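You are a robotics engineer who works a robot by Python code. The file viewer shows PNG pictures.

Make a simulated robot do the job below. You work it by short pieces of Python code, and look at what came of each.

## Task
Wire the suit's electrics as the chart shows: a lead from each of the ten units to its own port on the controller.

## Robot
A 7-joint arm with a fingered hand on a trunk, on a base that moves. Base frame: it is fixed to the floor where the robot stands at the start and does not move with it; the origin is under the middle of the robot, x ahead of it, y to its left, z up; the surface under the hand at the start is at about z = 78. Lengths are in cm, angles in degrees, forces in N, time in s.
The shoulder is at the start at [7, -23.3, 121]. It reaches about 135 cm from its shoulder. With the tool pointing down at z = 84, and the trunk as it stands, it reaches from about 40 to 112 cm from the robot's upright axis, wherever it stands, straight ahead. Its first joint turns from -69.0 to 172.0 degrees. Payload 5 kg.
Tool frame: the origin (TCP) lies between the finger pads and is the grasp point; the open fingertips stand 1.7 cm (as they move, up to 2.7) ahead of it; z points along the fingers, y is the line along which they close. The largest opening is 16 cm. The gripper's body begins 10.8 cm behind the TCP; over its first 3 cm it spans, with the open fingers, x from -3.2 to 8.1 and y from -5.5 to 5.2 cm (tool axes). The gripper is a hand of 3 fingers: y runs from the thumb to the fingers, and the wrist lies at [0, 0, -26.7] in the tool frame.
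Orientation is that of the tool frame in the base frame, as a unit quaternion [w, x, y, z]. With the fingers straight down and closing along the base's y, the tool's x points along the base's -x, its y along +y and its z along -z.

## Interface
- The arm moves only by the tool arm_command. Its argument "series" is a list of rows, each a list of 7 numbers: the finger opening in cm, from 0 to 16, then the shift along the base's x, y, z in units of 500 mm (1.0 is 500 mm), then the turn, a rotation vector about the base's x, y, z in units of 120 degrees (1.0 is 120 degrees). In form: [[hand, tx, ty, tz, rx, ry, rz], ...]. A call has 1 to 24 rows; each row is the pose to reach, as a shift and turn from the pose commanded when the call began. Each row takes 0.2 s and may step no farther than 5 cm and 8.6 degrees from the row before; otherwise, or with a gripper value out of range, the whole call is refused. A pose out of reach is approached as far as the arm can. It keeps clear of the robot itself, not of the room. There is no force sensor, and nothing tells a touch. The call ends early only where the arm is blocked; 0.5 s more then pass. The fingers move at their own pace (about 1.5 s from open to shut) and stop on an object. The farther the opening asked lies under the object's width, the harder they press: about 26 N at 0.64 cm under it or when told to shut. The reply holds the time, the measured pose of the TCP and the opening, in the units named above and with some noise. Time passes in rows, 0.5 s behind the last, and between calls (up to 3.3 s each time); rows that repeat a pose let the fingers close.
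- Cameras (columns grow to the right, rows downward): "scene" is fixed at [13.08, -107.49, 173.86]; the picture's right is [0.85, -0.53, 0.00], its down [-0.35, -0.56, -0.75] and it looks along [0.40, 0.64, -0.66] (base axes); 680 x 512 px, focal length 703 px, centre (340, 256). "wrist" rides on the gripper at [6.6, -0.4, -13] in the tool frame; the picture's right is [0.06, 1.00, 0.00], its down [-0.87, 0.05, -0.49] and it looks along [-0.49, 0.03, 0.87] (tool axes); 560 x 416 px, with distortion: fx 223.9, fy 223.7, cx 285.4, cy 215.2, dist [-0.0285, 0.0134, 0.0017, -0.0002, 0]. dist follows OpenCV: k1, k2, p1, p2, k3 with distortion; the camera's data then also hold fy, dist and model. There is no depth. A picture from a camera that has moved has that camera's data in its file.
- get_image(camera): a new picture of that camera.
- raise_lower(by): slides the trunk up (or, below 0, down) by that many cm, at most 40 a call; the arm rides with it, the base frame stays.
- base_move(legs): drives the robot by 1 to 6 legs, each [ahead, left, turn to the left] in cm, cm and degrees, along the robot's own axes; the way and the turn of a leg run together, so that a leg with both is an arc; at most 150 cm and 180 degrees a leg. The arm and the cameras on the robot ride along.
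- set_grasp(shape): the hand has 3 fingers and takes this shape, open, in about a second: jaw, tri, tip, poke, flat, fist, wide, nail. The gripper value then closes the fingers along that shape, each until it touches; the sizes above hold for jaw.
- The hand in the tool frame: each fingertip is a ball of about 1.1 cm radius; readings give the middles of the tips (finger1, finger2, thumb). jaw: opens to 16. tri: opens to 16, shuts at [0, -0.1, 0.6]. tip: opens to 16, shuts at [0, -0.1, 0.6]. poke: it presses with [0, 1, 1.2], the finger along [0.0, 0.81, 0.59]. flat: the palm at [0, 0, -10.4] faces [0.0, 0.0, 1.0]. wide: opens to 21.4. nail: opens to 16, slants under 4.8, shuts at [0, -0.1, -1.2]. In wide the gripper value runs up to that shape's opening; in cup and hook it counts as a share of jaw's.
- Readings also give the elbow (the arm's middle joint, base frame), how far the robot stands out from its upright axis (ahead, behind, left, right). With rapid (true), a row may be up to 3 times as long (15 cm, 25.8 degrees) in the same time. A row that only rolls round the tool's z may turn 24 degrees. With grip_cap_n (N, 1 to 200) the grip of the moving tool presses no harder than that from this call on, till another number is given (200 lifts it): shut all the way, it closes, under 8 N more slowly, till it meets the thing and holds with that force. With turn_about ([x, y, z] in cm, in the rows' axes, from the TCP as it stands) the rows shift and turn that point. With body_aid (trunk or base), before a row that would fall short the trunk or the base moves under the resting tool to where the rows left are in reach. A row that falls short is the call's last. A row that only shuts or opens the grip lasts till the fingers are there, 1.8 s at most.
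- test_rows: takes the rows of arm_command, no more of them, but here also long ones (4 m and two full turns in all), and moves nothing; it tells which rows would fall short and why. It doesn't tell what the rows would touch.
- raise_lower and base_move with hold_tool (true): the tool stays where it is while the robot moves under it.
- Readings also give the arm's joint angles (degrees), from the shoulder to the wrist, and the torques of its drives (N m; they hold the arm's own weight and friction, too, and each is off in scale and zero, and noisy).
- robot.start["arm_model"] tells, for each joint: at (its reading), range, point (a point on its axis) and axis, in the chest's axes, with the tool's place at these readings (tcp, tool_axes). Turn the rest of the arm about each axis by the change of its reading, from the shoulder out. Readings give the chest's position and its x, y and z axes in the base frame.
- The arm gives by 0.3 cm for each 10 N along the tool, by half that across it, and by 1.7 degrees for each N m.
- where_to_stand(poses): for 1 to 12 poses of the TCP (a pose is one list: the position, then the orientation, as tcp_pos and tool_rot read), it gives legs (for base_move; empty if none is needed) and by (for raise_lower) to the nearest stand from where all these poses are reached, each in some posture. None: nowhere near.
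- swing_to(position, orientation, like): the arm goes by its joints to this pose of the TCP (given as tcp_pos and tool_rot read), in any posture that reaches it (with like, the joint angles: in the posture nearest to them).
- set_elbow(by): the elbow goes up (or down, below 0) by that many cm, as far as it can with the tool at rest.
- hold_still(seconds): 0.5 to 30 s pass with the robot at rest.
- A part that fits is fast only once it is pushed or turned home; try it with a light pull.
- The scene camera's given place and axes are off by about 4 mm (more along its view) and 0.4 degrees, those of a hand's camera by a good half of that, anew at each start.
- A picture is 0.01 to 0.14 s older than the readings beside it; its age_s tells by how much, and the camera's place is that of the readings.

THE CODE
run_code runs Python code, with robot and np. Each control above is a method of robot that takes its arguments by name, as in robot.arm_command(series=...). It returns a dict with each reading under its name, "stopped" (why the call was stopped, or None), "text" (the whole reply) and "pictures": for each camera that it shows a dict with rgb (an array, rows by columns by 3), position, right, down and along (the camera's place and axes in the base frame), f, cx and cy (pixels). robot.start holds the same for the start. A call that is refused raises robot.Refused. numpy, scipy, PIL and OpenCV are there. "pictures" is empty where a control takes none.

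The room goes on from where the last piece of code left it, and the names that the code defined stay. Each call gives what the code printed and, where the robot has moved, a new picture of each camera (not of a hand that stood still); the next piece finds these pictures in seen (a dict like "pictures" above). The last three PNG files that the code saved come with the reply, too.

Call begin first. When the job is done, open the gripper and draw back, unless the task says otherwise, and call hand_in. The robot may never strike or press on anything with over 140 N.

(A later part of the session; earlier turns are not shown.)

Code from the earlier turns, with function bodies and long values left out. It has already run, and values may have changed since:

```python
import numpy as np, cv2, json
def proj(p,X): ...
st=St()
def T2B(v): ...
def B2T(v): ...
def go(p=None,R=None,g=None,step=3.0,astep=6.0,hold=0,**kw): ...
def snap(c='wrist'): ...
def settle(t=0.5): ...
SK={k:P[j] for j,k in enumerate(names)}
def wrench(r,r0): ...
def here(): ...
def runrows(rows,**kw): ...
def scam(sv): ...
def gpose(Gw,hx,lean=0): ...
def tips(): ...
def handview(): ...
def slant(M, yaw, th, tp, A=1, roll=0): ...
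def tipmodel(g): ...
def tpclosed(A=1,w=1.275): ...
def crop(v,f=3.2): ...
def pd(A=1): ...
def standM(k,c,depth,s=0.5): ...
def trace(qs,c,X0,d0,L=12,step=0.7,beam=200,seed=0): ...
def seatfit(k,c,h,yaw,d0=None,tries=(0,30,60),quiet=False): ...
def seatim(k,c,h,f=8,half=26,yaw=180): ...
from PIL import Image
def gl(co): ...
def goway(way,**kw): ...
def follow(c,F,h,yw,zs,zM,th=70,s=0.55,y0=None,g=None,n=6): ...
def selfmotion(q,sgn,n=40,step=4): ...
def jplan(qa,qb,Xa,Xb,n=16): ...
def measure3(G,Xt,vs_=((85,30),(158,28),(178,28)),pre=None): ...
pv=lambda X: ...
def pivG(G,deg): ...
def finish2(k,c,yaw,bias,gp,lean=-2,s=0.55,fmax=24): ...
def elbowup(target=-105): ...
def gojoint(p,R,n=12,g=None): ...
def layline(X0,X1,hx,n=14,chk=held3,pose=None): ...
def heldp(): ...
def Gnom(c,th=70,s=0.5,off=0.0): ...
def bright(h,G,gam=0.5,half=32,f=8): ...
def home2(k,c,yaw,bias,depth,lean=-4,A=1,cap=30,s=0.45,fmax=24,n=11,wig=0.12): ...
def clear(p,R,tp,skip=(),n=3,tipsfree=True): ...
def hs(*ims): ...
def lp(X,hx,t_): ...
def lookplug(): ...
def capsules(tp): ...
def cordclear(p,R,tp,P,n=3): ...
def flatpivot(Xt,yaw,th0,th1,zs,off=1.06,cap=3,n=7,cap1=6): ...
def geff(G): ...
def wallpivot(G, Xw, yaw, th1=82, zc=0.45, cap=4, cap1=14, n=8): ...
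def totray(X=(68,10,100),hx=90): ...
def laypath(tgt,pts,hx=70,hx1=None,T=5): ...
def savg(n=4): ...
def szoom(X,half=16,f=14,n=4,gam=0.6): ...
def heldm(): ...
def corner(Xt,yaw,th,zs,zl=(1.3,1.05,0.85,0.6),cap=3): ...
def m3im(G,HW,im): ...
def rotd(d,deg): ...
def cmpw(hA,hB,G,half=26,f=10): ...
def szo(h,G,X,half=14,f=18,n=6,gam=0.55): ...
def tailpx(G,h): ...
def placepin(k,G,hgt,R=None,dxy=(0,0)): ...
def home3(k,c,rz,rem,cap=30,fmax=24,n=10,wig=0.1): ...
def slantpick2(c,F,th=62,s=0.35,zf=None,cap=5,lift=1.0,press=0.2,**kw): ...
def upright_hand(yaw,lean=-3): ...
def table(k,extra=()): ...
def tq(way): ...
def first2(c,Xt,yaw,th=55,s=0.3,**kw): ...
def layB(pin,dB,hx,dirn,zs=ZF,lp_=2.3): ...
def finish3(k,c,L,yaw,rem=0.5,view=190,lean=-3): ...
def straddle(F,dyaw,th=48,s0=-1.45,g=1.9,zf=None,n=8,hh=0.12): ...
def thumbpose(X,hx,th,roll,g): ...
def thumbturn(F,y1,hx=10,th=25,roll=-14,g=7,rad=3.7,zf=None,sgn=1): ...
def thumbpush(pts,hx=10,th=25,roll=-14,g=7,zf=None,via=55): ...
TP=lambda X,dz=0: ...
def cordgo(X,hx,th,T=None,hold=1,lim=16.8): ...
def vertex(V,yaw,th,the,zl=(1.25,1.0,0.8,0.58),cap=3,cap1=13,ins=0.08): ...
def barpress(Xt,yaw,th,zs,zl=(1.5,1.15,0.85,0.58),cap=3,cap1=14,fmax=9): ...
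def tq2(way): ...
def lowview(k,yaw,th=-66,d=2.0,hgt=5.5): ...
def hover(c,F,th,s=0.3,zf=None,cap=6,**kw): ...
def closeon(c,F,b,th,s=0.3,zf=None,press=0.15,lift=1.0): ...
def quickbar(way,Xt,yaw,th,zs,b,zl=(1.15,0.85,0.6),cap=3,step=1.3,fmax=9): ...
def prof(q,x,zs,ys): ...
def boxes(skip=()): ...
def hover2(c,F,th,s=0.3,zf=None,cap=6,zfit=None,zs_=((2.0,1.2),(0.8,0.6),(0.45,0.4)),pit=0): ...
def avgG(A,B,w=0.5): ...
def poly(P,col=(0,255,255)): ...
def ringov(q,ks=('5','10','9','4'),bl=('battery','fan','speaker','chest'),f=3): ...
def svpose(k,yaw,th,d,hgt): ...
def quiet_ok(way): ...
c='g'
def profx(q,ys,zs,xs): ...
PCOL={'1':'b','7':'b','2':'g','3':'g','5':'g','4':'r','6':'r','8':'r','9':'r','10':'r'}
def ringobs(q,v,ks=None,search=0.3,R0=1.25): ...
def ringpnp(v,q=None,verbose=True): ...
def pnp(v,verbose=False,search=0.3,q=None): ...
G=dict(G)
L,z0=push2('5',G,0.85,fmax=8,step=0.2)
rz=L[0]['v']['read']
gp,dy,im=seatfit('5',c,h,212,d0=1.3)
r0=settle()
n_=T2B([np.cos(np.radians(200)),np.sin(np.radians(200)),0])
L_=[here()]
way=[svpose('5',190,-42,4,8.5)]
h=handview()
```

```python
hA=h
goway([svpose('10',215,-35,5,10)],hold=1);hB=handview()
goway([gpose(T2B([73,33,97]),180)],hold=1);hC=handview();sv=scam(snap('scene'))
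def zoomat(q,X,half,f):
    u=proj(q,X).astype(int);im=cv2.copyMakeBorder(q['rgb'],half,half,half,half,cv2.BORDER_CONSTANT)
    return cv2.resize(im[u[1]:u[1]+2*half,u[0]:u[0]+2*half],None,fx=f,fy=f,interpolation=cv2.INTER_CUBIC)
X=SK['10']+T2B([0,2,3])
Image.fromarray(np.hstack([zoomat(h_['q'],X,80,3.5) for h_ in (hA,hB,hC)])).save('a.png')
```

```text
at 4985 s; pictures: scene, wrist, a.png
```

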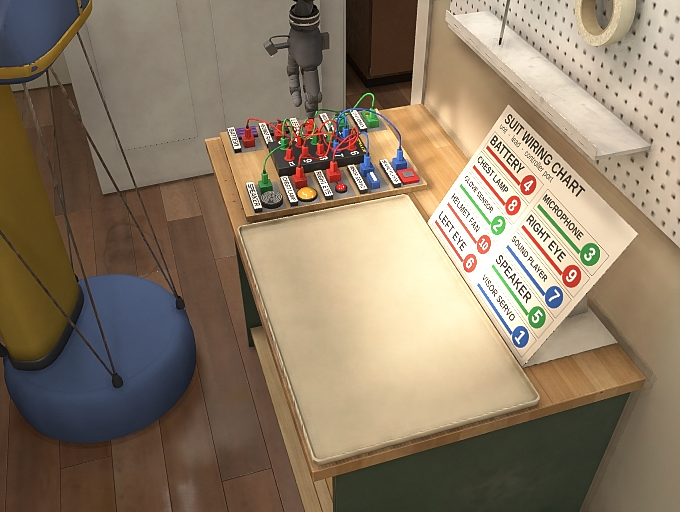

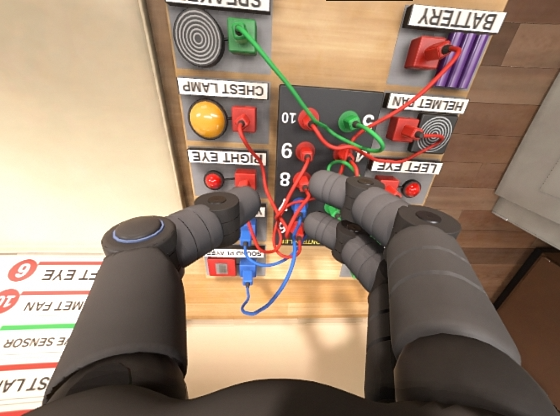

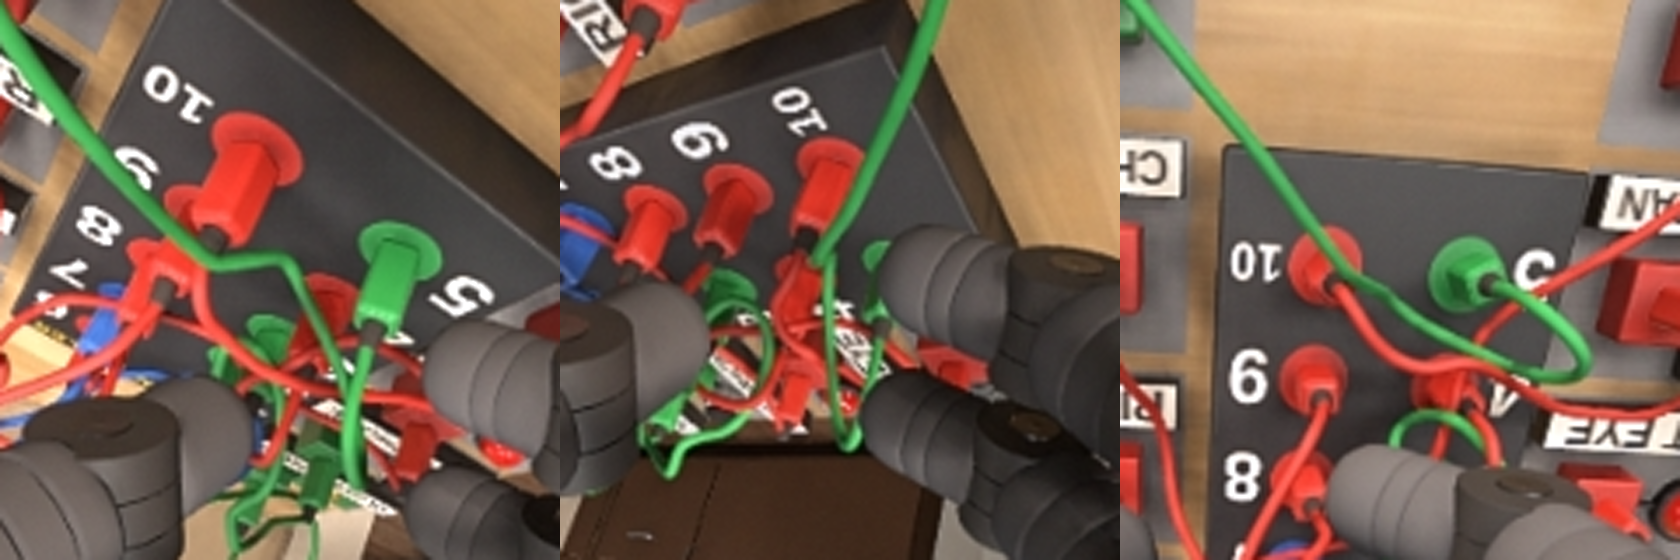

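```python
qs=[hA['q'],hB['q'],hC['q'],sv]
Pg=trace(qs,'g',SK['5']+[0,0,3.4],T2B([0.2,0.1,1]),L=26,beam=400);print(np.round([B2T(p_) for p_ in Pg[::2]],1))
P10=trace(qs,'r',SK['10']+[0,0,3.7],T2B([0.3,0.3,1]),L=12,beam=300);print(np.round([B2T(p_) for p_ in P10[::2]],1))
def dz(q,P,X,half=80,f=3.5):
    im=zoomat(q,X,half,f);u0=proj(q,X).astype(int)-half
    for u in proj(q,P):
        if np.abs(u).max()<2000: cv2.circle(im,(int((u[0]-u0[0]+.5)*f),int((u[1]-u0[1]+.5)*f)),2,(255,255,0),-1)
    return im
Image.fromarray(np.hstack([dz(h_['q'],np.vstack([Pg,P10]),X) for h_ in (hA,hB,hC)])).save('a.png')
tpo=tipmodel(1.5)
for yw in (60,75,105,120,135,150,165,180,200,220,240):
    p,R=slant(standM('10','r',0.67,0.45),yw,-3,tpo)
    print(yw,[x for x in clear(p-[0,0,0.4],R,tpo,skip=('10',),n=6) if x[2]!='ctrl'][:2],cordclear(p,R,tpo,Pg,1),cordclear(p,R,tpo,P10,1))
```

```text
[[68.9 40.9 85.9]
 [69.1 41.3 87.3]
 [69.6 42.  88.4]
 [70.5 42.9 88.8]
 [71.3 43.2 87.8]
 [71.4 42.6 86.6]
 [71.2 41.6 85.6]
 [70.8 40.4 85. ]
 [70.3 39.1 84.7]
 [69.6 37.9 84.8]
 [69.2 36.9 85.6]
 [68.6 36.  86.4]
 [67.6 35.1 86.9]
 [66.6 34.2 87.2]
 [65.7 33.2 87.5]
 [64.7 32.2 87.7]
 [63.8 31.1 87.7]
 [62.9 30.1 87.5]
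 [62.  29.1 87. ]]
[[68.9 36.2 86.1]
 [70.1 36.7 86.6]
 [70.9 37.8 86.7]
 [71.5 39.1 86.6]
 [71.6 40.5 86.4]
 [71.8 41.8 86. ]
 [72.2 43.  85.3]
 [72.7 44.2 84.8]
 [72.9 45.5 84.9]]
60 [(-0.61, 'f2tip', 'plug_9'), (-0.57, 'f2j', 'rel_9')] [(0.07, 'f1tip', 16, -0.3)] [(0.26, 'f1j', 5, -0.4)]
75 [(-1.28, 'f2j', 'rel_9'), (-1.13, 'f2mid', 'rel_9')] [(-0.63, 'f1tip', 16, -0.3)] [(-0.59, 'f1j', 6, -0.3)]
105 [(-0.62, 'f1tip', 'plug_5'), (-0.52, 'f2tip', 'plug_9')] [(-0.45, 'f1tip', 16, 0.3)] [(-0.4, 'f1mid', 8, 0.5)]
120 [(-1.11, 'f1j', 'rel_5'), (-0.96, 'f1mid', 'rel_5')] [(-1.05, 'thmid', 27, -0.3)] [(-0.92, 'f2j', 6, -0.2)]
135 [(-0.82, 'f1j', 'rel_5'), (-0.67, 'f1mid', 'rel_5')] [(-0.68, 'f1mid', 2, 0.3)] [(-1.09, 'f2j', 6, -0.2)]
150 [(-0.15, 'f2j', 'plug_5'), (-0.05, 'f2j', 'rel_5')] [(-0.86, 'f2tip', 17, 0.2)] [(-0.2, 'f2j', 7, -0.1)]
165 [(-0.48, 'f2j', 'rel_5'), (-0.33, 'f2mid', 'rel_5')] [(-0.93, 'f2tip', 18, -0.2)] [(0.72, 'f2j', 7, -0.1)]
180 [(-0.34, 'f2j', 'rel_5'), (-0.27, 'f2j', 'plug_5')] [(-0.61, 'f2tip', 18, -0.2)] [(1.2, 'thtip', 0, -1.5)]
200 [(0.44, 'f2j', 'plug_5'), (0.48, 'f2tip', 'plug_5')] [(-0.02, 'f2tip', 18, -0.2)] [(1.25, 'thtip', 0, -1.5)]
220 [(0.5, 'thtip', 'plug_9'), (0.57, 'thj', 'plug_9')] [(0.39, 'f2tip', 19, -0.5)] [(1.21, 'f2tip', 0, -1.5)]
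240 [(-0.52, 'thtip', 'plug_9'), (-0.35, 'thj', 'rel_9')] [(0.02, 'f1j', 27, -1.0)] [(1.16, 'f2tip', 0, -1.5)]
at 4985 s; pictures: a.png
```

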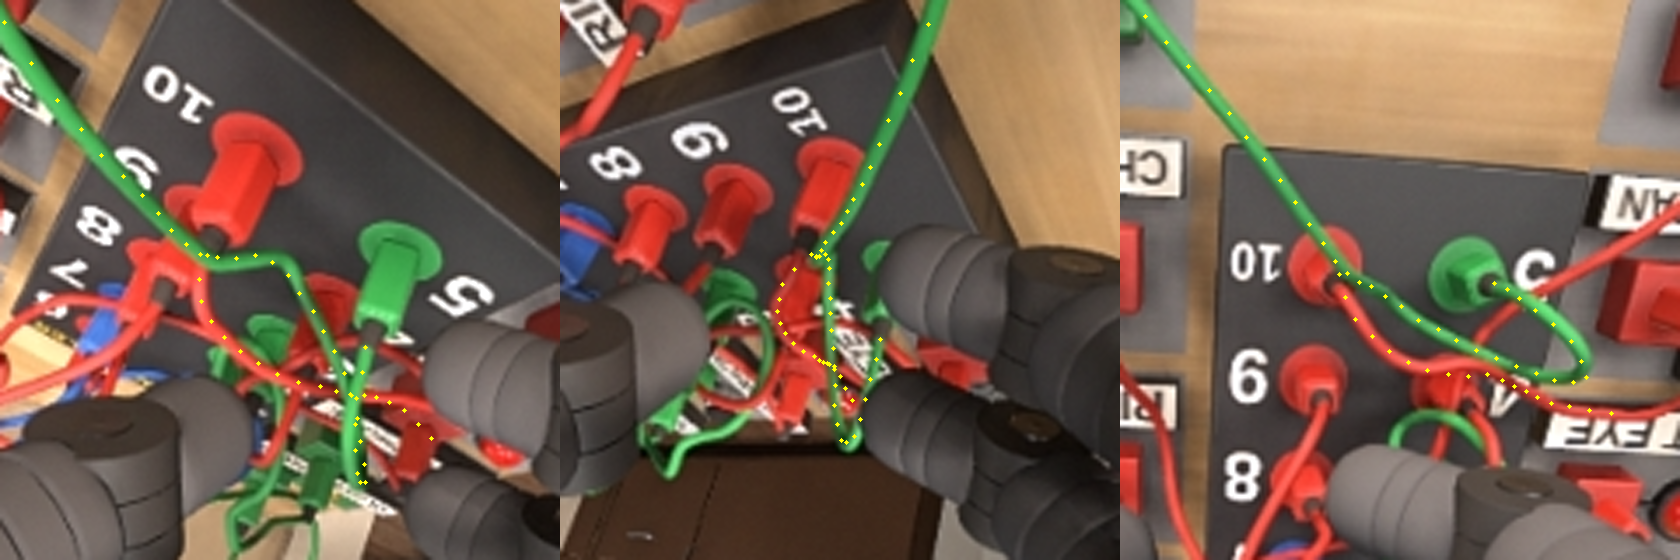

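```python
k='10';c='r';yaw=222;depth=0.67
n_=T2B([np.cos(np.radians(yaw)),np.sin(np.radians(yaw)),0]);p,R=slant(standM(k,c,depth,0.45),yaw,-3,tipmodel(1.5))
print([cordclear(p+[0,0,z],R,tipmodel(1.5),Pg,1) for z in (0,1,2,3,4)],[cordclear(p+[0,0,z],R,tipmodel(1.5),P10,1) for z in (1,2,3)])
goway([(p+[0,0,11],R),(p+[0,0,5],R)],g=1.5);go(hold=2);h=handview();bias=h['pt']-st.p;bias[2]=0;print(bias.round(2),tips());r0=settle()
go(p-bias+[0,0,1.8],step=0.6,hold=1);h=handview();L_=[h['v']];bias=h['pt']-st.p;bias[2]=0;print(wrench(st.last,r0).round(1))
go(p-bias,step=0.5,hold=1);h=handview();L_.append(h['v']);print(wrench(st.last,r0).round(1),tips())
Image.fromarray(hs(*[crop(v) for v in L_])).save('a.png')
```

```text
[[(0.43, 'f2tip', 19, -0.5)], [(0.37, 'f1tip', 25, -1.0)], [(-0.29, 'f1tip', 25, -0.6)], [(-0.42, 'f1tip', 25, 0.4)], [(0.25, 'f1tip', 26, 1.2)]] [[(0.75, 'f2tip', 0, -0.5)], [(0.58, 'thtip', 1, 0.1)], [(0.9, 'thtip', 1, 1.1)]]
[ 0.11 -0.22  0.  ] [[1.52, 1.84, 0.58], [-1.47, 1.76, 0.61], [-0.07, -1.86, 0.5]]
[0.1 0.3 2.4]
[0.3 0.  1.1] [[1.52, 1.84, 0.58], [-1.47, 1.76, 0.61], [-0.07, -1.86, 0.5]]
at 4994 s; pictures: scene, wrist, a.png
```

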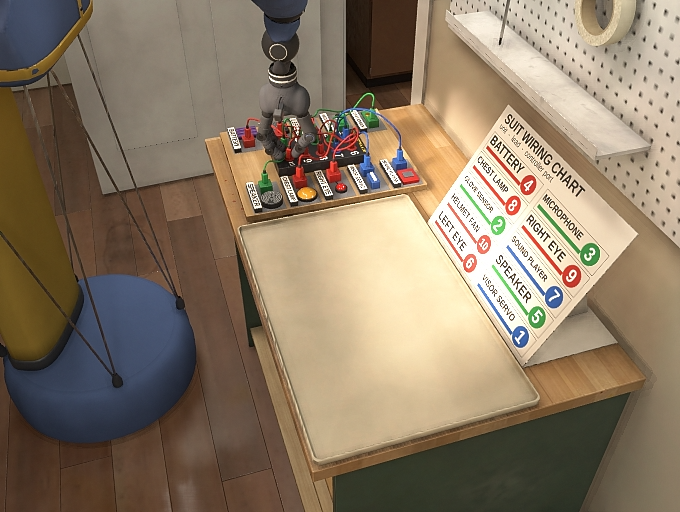

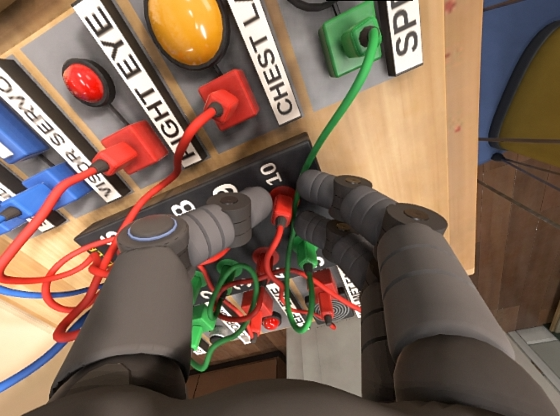

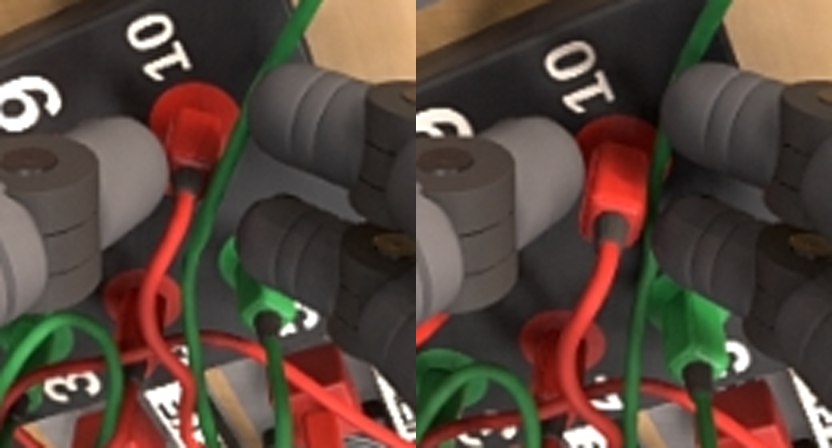

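```python
tpo=np.array(tips());Mo=standM(k,c,depth,0.45)-bias
go(st.p+[0,0,4.6],step=0.8,hold=1);L_=[here()]
print([cordclear(*slant(standM(k,c,depth,0.45)+[0,0,z],196,-3,tpo),tpo,Pg,1) for z in (1,2,3,4)])
go(*slant(Mo+[0,0,4.6],196,-3,tpo),hold=1);L_.append(here());r0=settle()
go(*slant(Mo+[0,0,1.0],197,-3,tpo),step=0.6,hold=1);L_.append(here());print(wrench(st.last,r0).round(1))
Image.fromarray(hs(*[crop(v) for v in L_])).save('a.png')
```

```text
[[(-0.09, 'f2tip', 19, 0.5)], [(0.41, 'f2tip', 20, 1.0)], [(0.79, 'f1tip', 24, 0.6)], [(1.19, 'f1tip', 25, 1.4)]]
[ 1.1 -0.  -3.4]
at 5001 s; pictures: scene, wrist, a.png
```

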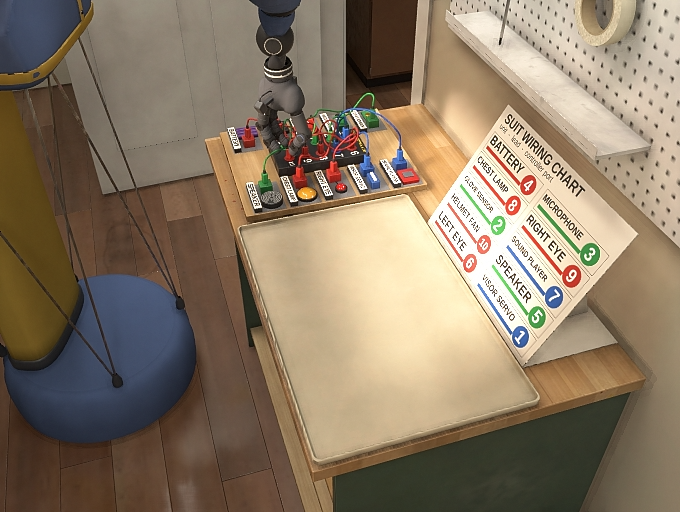

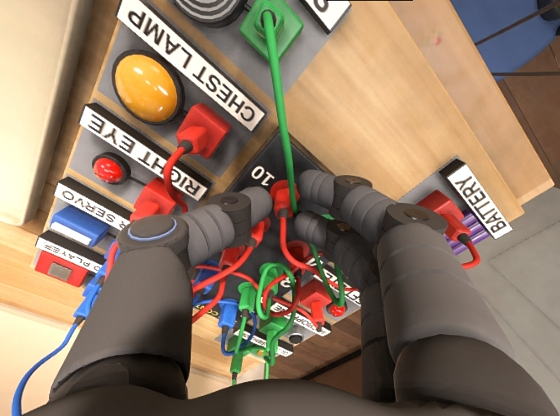

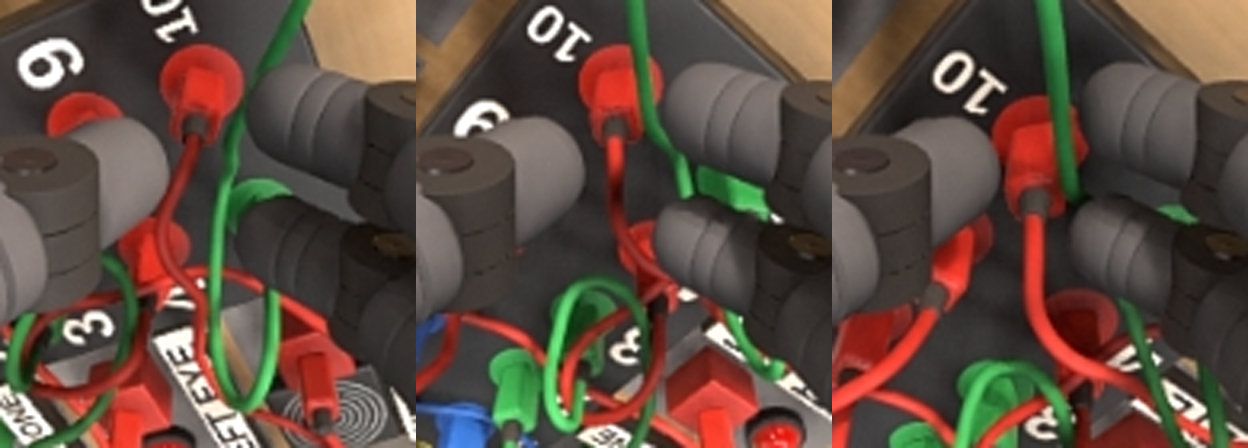

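```python
yaw=224
go(*slant(Mo+[0,0,1.0],yaw,-3,tpo),astep=4,hold=1);h=handview();L_=[h['v']];bias=h['pt']-st.p;bias[2]=0;print(bias.round(2));Mo=standM(k,c,depth,0.45)-bias;r0=settle()
go(*slant(Mo,yaw,-3,tpo),step=0.4,hold=1);L_.append(here());print(wrench(st.last,r0).round(1),tips())
Image.fromarray(hs(*[crop(v) for v in L_])).save('a.png')
```

```text
[-0.   -0.18  0.  ]
[ 1.2 -0.2 -2.3] [[1.52, 1.84, 0.58], [-1.47, 1.76, 0.61], [-0.07, -1.86, 0.5]]
at 5005 s; pictures: scene, wrist, a.png
```

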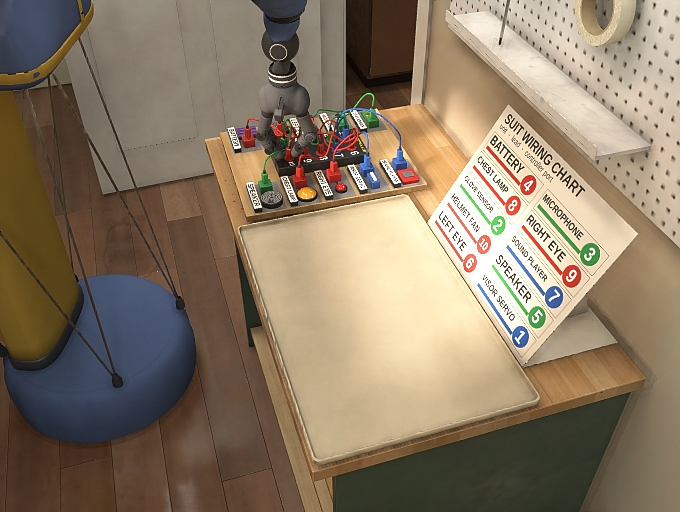

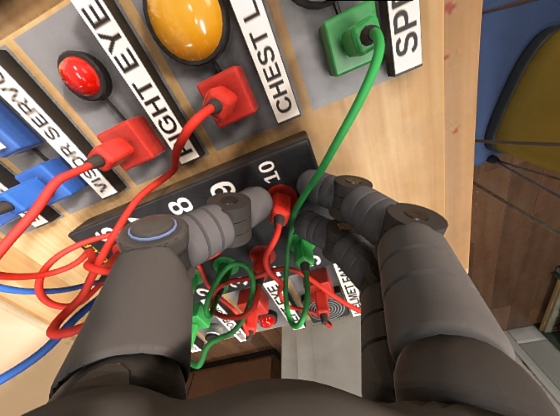

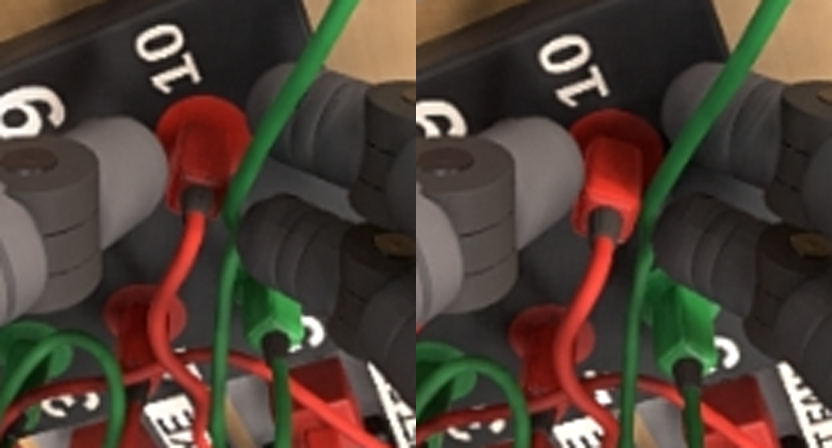

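```python
rz=settle()
p,R=slant(Mo,yaw,-3,tpclosed(1,1.275));go(p,R,g=0,hold=4,grip_cap_n=7);h=handview();print(tips(),'%.2f'%pd(),wrench(st.last,rz).round(1))
Image.fromarray(cv2.resize(crop(h['v']),None,fx=2,fy=2,interpolation=cv2.INTER_CUBIC)).save('a.png')
```

```text
[[1.47, 0.37, 0.44], [-1.53, 1.25, 0.57], [-0.08, -1.9, 0.45]] 3.47 [-3.1  2.8  2.5]
at 5008 s; pictures: scene, wrist, a.png
```

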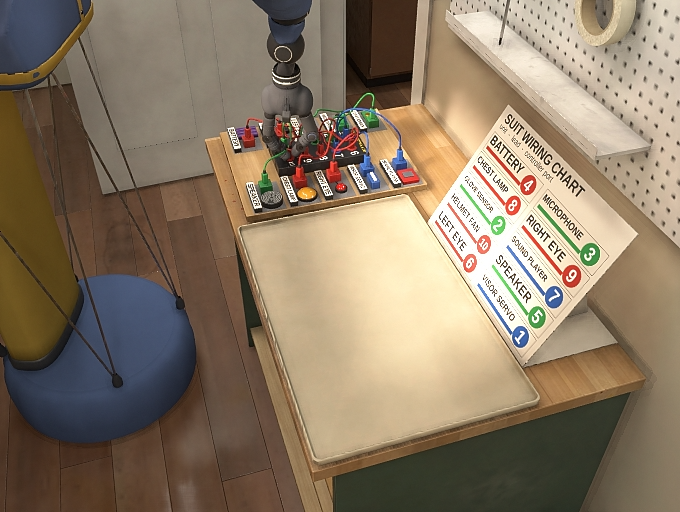

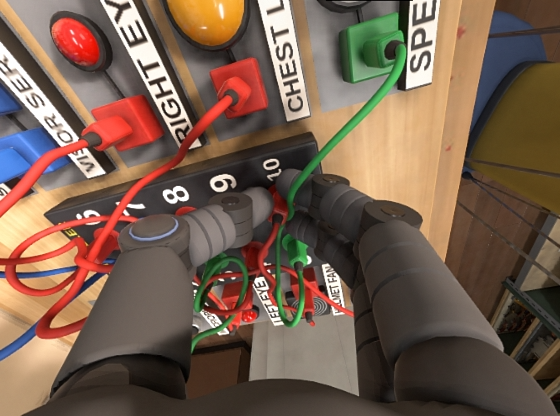

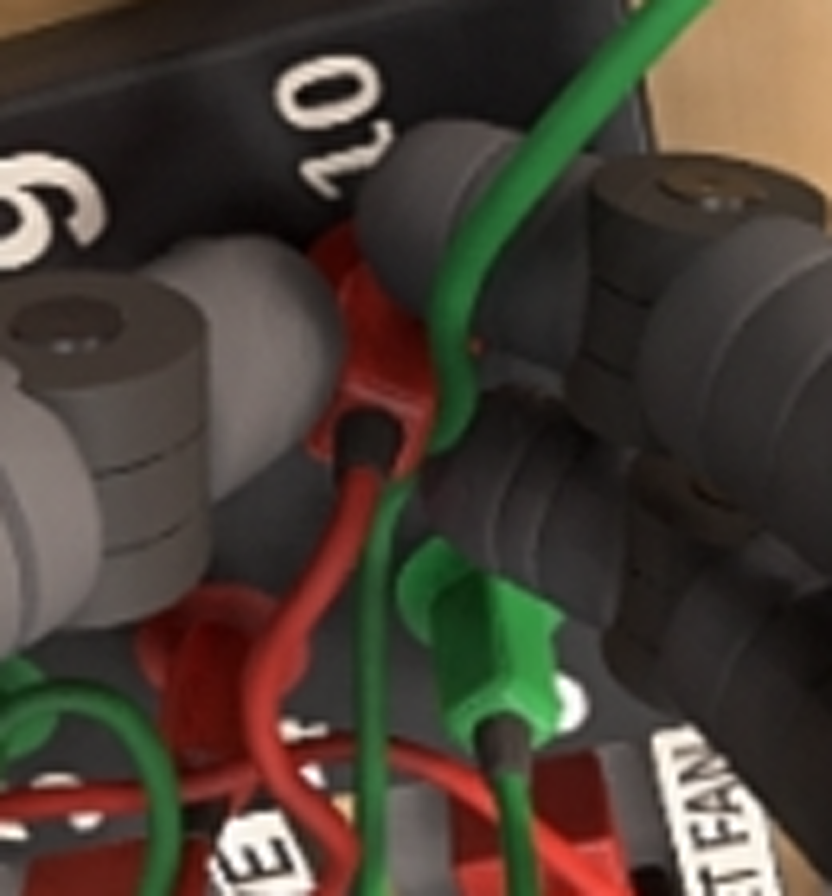

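```python
pnp(h['v'],True);T_=h['pt']+np.array(tips())@h['Rt'].T
for nm,t in zip(('f1','f2','th'),T_): d=B2T(t-SK['10']);print(nm,d.round(2),'r %.2f dir %.0f'%(np.hypot(*d[:2]),np.degrees(np.arctan2(d[1],d[0]))%360))
print(B2T(h['pt']-st.p).round(2),B2T(np.array([-3.1,2.8,0])).round(1));r=settle();print(tips(),wrench(r,rz).round(1))
```

```text
rings {'3': 6, '5': 6, '4': 17, '6': 17, '8': 13} shift [-0.    0.07  0.06] rot [ 0.   -0.07 -0.04] dr -0.02 res 0.10
f1 [-1.1  -1.84  2.04] r 2.14 dir 239
f2 [-1.    1.28  2.21] r 1.63 dir 128
th [ 1.54 -1.07  2.08] r 1.88 dir 325
[-0.01 -0.03  0.04] [-3.7  1.9  0. ]
[[1.47, 0.37, 0.44], [-1.53, 1.25, 0.57], [-0.08, -1.9, 0.45]] [-2.5  2.   0.2]
at 5008 s; pictures: scene, wrist
```

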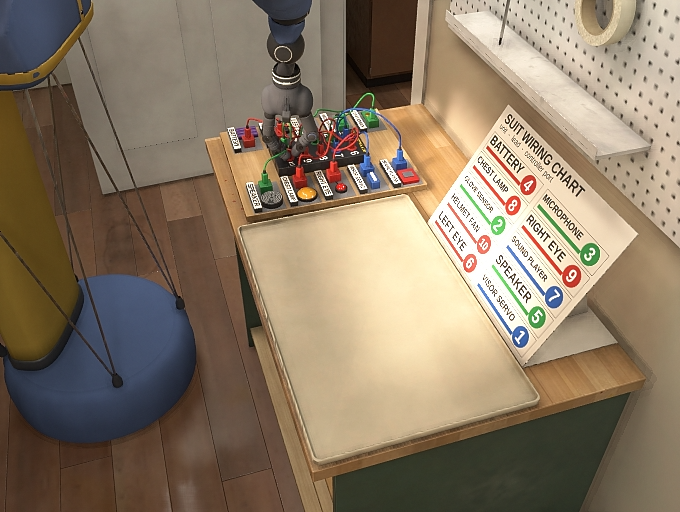

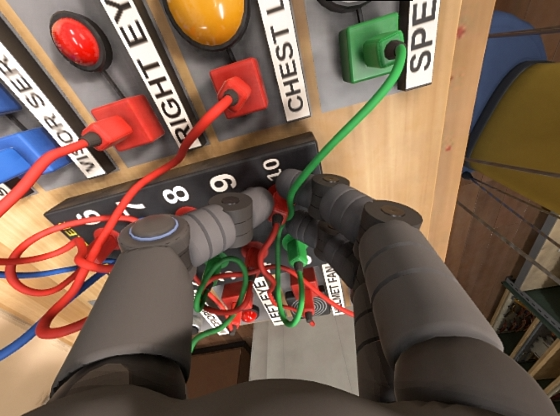

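```python
go(st.p+T2B([-0.08,0.06,0.02]),hold=4,grip_cap_n=18);r0=settle();print(tips(),'%.2f'%pd(),wrench(r0,rz).round(1));z0=st.p[2];zm=r0['tcp_pos'][2];out=[];L_=[here()]
for i in range(7):
    p=st.p-[0,0,0.25];rows=[(p+0.08*np.array([np.cos(a_),np.sin(a_),0]),st.R,0) for a_ in np.radians([0,60,120,180,240,300])]+[(p,st.R,0)]
    runrows(rows);r=settle();F_=wrench(r,rz);dm=zm-r['tcp_pos'][2];dc=z0-st.p[2];out.append('%.2f/%.2f/%.0fN(%.0f,%.0f)pd%.2f'%(dc,dm,F_[2],F_[0],F_[1],pd()))
    if F_[2]>20 or dm>0.85 or pd()<2.45: break
print(' '.join(out));L_.append(here())
go(st.p+[0,0,max(0,dc-dm+0.05)],hold=1);go(g=1.55,hold=3);h=handview();L_.append(h['v']);print(tips(),wrench(st.last,rz).round(1))
gp,dy,im=seatfit('10','r',h,224,d0=0.9);Image.fromarray(hs(*[crop(v) for v in L_])).save('b.png');Image.fromarray(im).save('a.png')
T_=h['pt']+np.array(tips())@h['Rt'].T;print(clear(h['pt'],h['Rt'],tips(),n=6))
```

```text
[[1.52, 0.03, 0.28], [-1.53, 1.25, 0.57], [-0.02, -1.65, 0.37]] 3.28 [-2.4  1.6  0.6]
0.25/0.01/5N(-1,2)pd3.28 0.50/0.10/10N(-1,1)pd3.14 0.75/0.13/13N(-4,1)pd3.10 1.00/0.50/15N(-3,-2)pd3.10 1.25/0.55/13N(-4,-1)pd3.10 1.50/0.68/15N(-3,-0)pd3.10 1.75/0.91/19N(-3,-1)pd3.01
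[[1.5, 1.83, 0.58], [-1.41, 1.79, 0.6], [0.0, -2.06, 0.49]] [-1.3  2.1  3.9]
gap 0.25 roll -12 n [45] mad 0.16 sc 29
[(-0.19, 'f2tip', 'plug_10'), (-0.16, 'thtip', 'plug_9'), (-0.08, 'thj', 'plug_9'), (0.01, 'thtip', 'plug_10'), (0.07, 'thmid', 'plug_9'), (0.17, 'f1tip', 'ctrl')]
at 5028 s; pictures: scene, wrist, b.png, a.png
```

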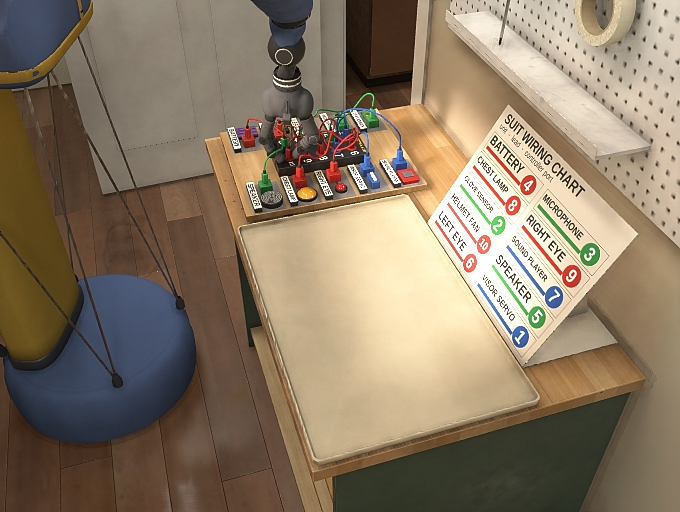

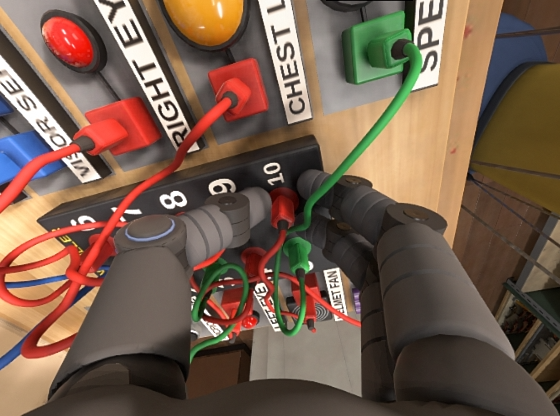

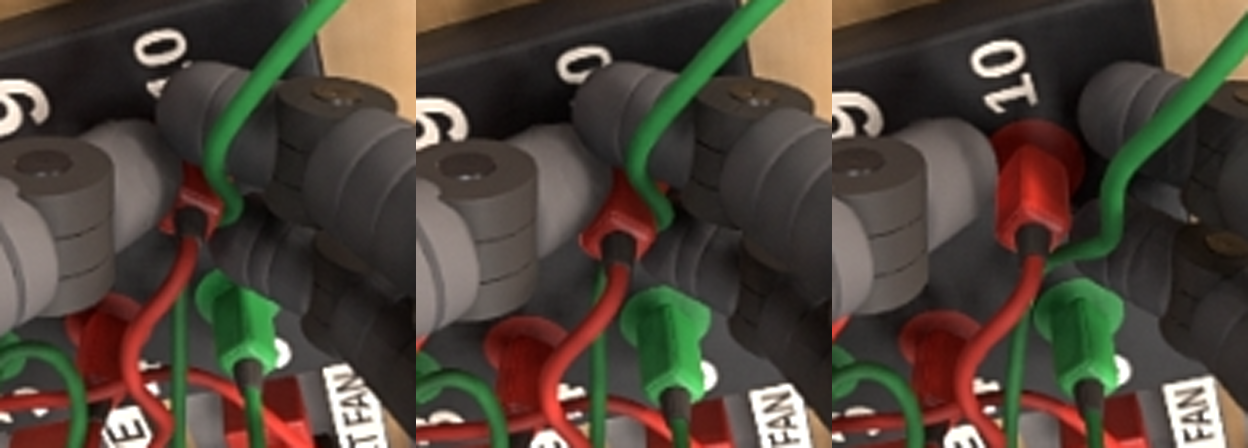

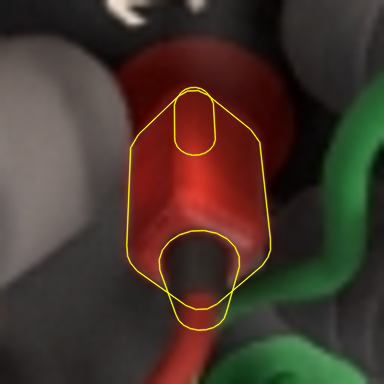

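```python
bias=h['pt']-st.p;print(bias.round(2));bias[2]=0
go(*slant(standM('10','r',0.8,0.55)-bias,224,-1,np.array(tips())),step=0.4,hold=1)
rz=settle();p,R=slant(standM('10','r',0.8,0.55)-bias,224,-1,tpclosed(1,1.275));go(p,R,g=0,hold=4,grip_cap_n=30);r0=settle();print(tips(),'%.2f'%pd(),wrench(r0,rz).round(1));z0=st.p[2];zm=r0['tcp_pos'][2];out=[];L_=[here()]
for i in range(8):
    p=st.p-[0,0,0.28];rows=[(p+0.1*np.array([np.cos(a_),np.sin(a_),0]),st.R,0) for a_ in np.radians([0,60,120,180,240,300])]+[(p,st.R,0)]
    runrows(rows);r=settle();F_=wrench(r,rz);dm=zm-r['tcp_pos'][2];dc=z0-st.p[2];out.append('%.2f/%.2f/%.0fN(%.0f,%.0f)pd%.2f'%(dc,dm,F_[2],F_[0],F_[1],pd()))
    if F_[2]>23 or dm>0.75 or pd()<2.45: break
print(' '.join(out));L_.append(here())
go(st.p+[0,0,max(0,dc-dm+0.0)],hold=1);go(g=1.55,hold=3);h=handview();L_.append(h['v']);print(tips(),wrench(st.last,rz).round(1))
gp,dy,im=seatfit('10','r',h,224,d0=0.9);Image.fromarray(hs(*[crop(v) for v in L_])).save('b.png');Image.fromarray(im).save('a.png')
```

```text
[ 0.1  -0.16  0.18]
[[1.48, -0.17, 0.43], [-1.47, 1.29, 0.66], [-0.04, -1.23, 0.33]] 2.92 [ 0.9 -0.7 -1.4]
0.28/0.13/1N(1,0)pd2.91 0.56/0.04/7N(1,-0)pd2.91 0.84/0.12/11N(2,-2)pd2.91 1.12/0.31/16N(3,-2)pd2.86 1.40/0.35/18N(4,-2)pd2.86 1.68/0.62/22N(2,-3)pd2.86 1.96/0.78/23N(2,0)pd2.86
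[[1.53, 1.76, 0.53], [-1.48, 1.78, 0.53], [0.02, -2.01, 0.47]] [-0.4 -0.1  2.5]
gap 0.25 roll -18 n [42] mad 0.11 sc 28
at 5050 s; pictures: scene, wrist, b.png, a.png
```

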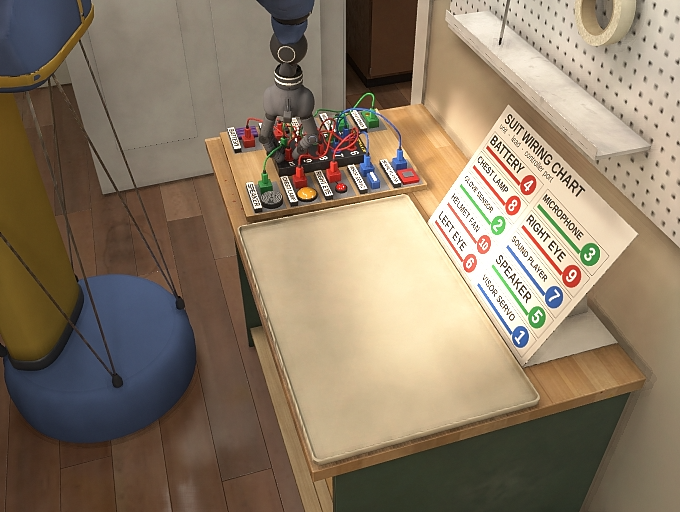

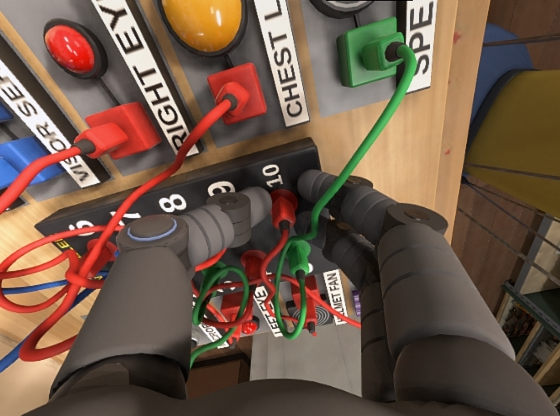

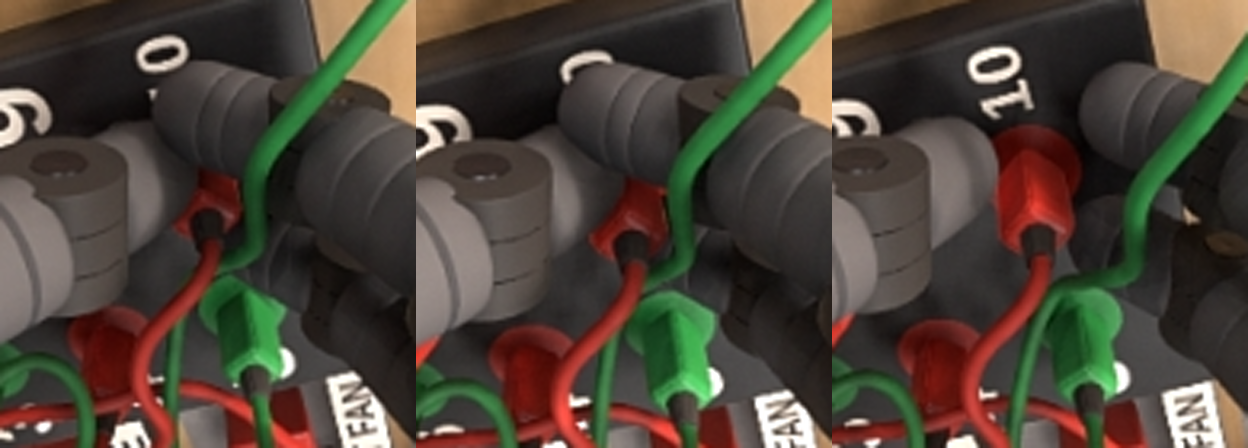

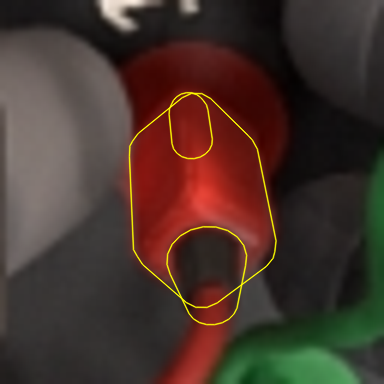

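```python
u_=T2B([np.cos(np.radians(134)),np.sin(np.radians(134)),0]);n_=T2B([np.cos(np.radians(224)),np.sin(np.radians(224)),0]);r0=settle();L_=[]
for d in ([0,0,1.0],[0,0,1.2],[0,0,1.3],u_*1.2+[0,0,0.5],u_*1.5+n_*0.5+[0,0,0.8],u_*0.5+[0,0,2.0]):
    go(st.p+d,step=0.5,hold=1);L_.append(crop(here()));F_=wrench(st.last,r0);print(F_.round(1),end=' ')
    if F_[2]<-6.5: break
Image.fromarray(np.vstack([hs(*L_[:3]),hs(*L_[3:])]) if len(L_)==6 else hs(*L_)).save('a.png')
```

```text
[-1.1 -0.8 -0.1] [ 0.2 -0.1 -1.4] [ 0.9 -0.9 -3.1] [-0.1 -1.2 -1.5] [ 0.6 -1.2  0.3] [ 0.1 -2.2  0. ]
at 5060 s; pictures: scene, wrist, a.png
```

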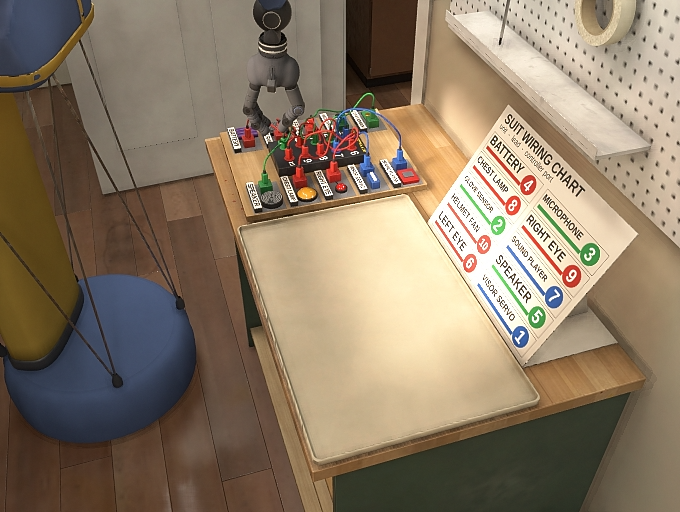

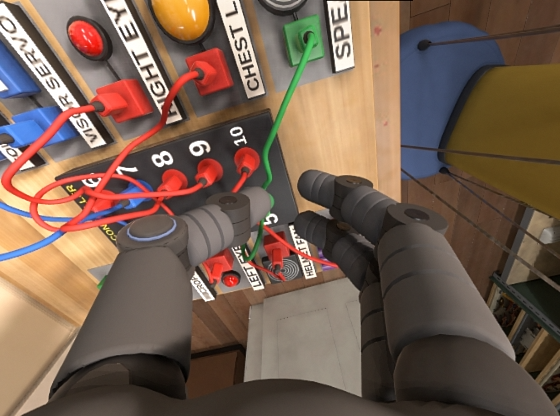

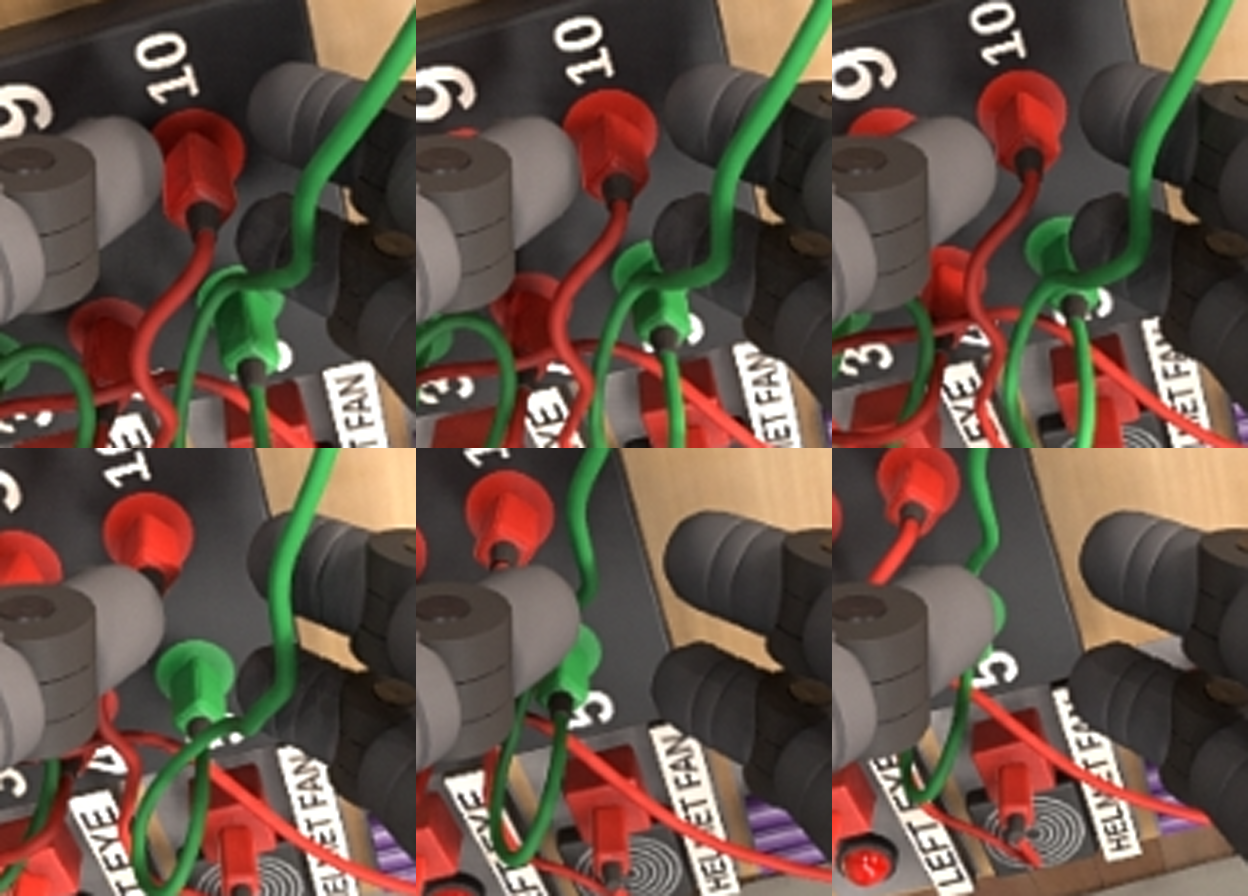

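```python
go(st.p+[0,0,2],g=3)
ims=[]
for yw,th in ((215,-45),(180,-45)):
    goway([svpose('10',yw,th,4.5,9.5)],g=3,hold=1);h=handview();pnp(h['v'],True)
    ims.append(np.hstack([seatim(k_,PCOL[k_],h)[416:] for k_ in ('10','5','9','8')]))
Image.fromarray(np.vstack(ims)).save('a.png')
```

```text
rings {'7': 7, '3': 8, '5': 18, '4': 11, '8': 15, '9': 29, '10': 20} shift [ 0.01 -0.02  0.04] rot [-0.15  0.01  0.03] dr -0.02 res 0.05
gap 0.08 roll -43 n [68] mad 0.12 sc 46
gap -0.51 roll -37 n [11] mad 0.10 sc 8
gap 0.06 roll 4 n [46] mad 0.14 sc 32
gap 0.05 roll 8 n [38] mad 0.12 sc 28
rings {'7': 6, '2': 3, '3': 9, '5': 34, '8': 7, '9': 11, '10': 35} shift [ 0.01 -0.08  0.06] rot [-0.09 -0.01 -0.05] dr -0.01 res 0.06
gap 0.04 roll 41 n [45] mad 0.11 sc 33
gap 0.25 roll 30 n [2] mad 0.15 sc 2
gap 0.11 roll 8 n [33] mad 0.09 sc 24
gap -0.06 roll 0 n [49] mad 0.17 sc 26
at 5067 s; pictures: scene, wrist, a.png
```

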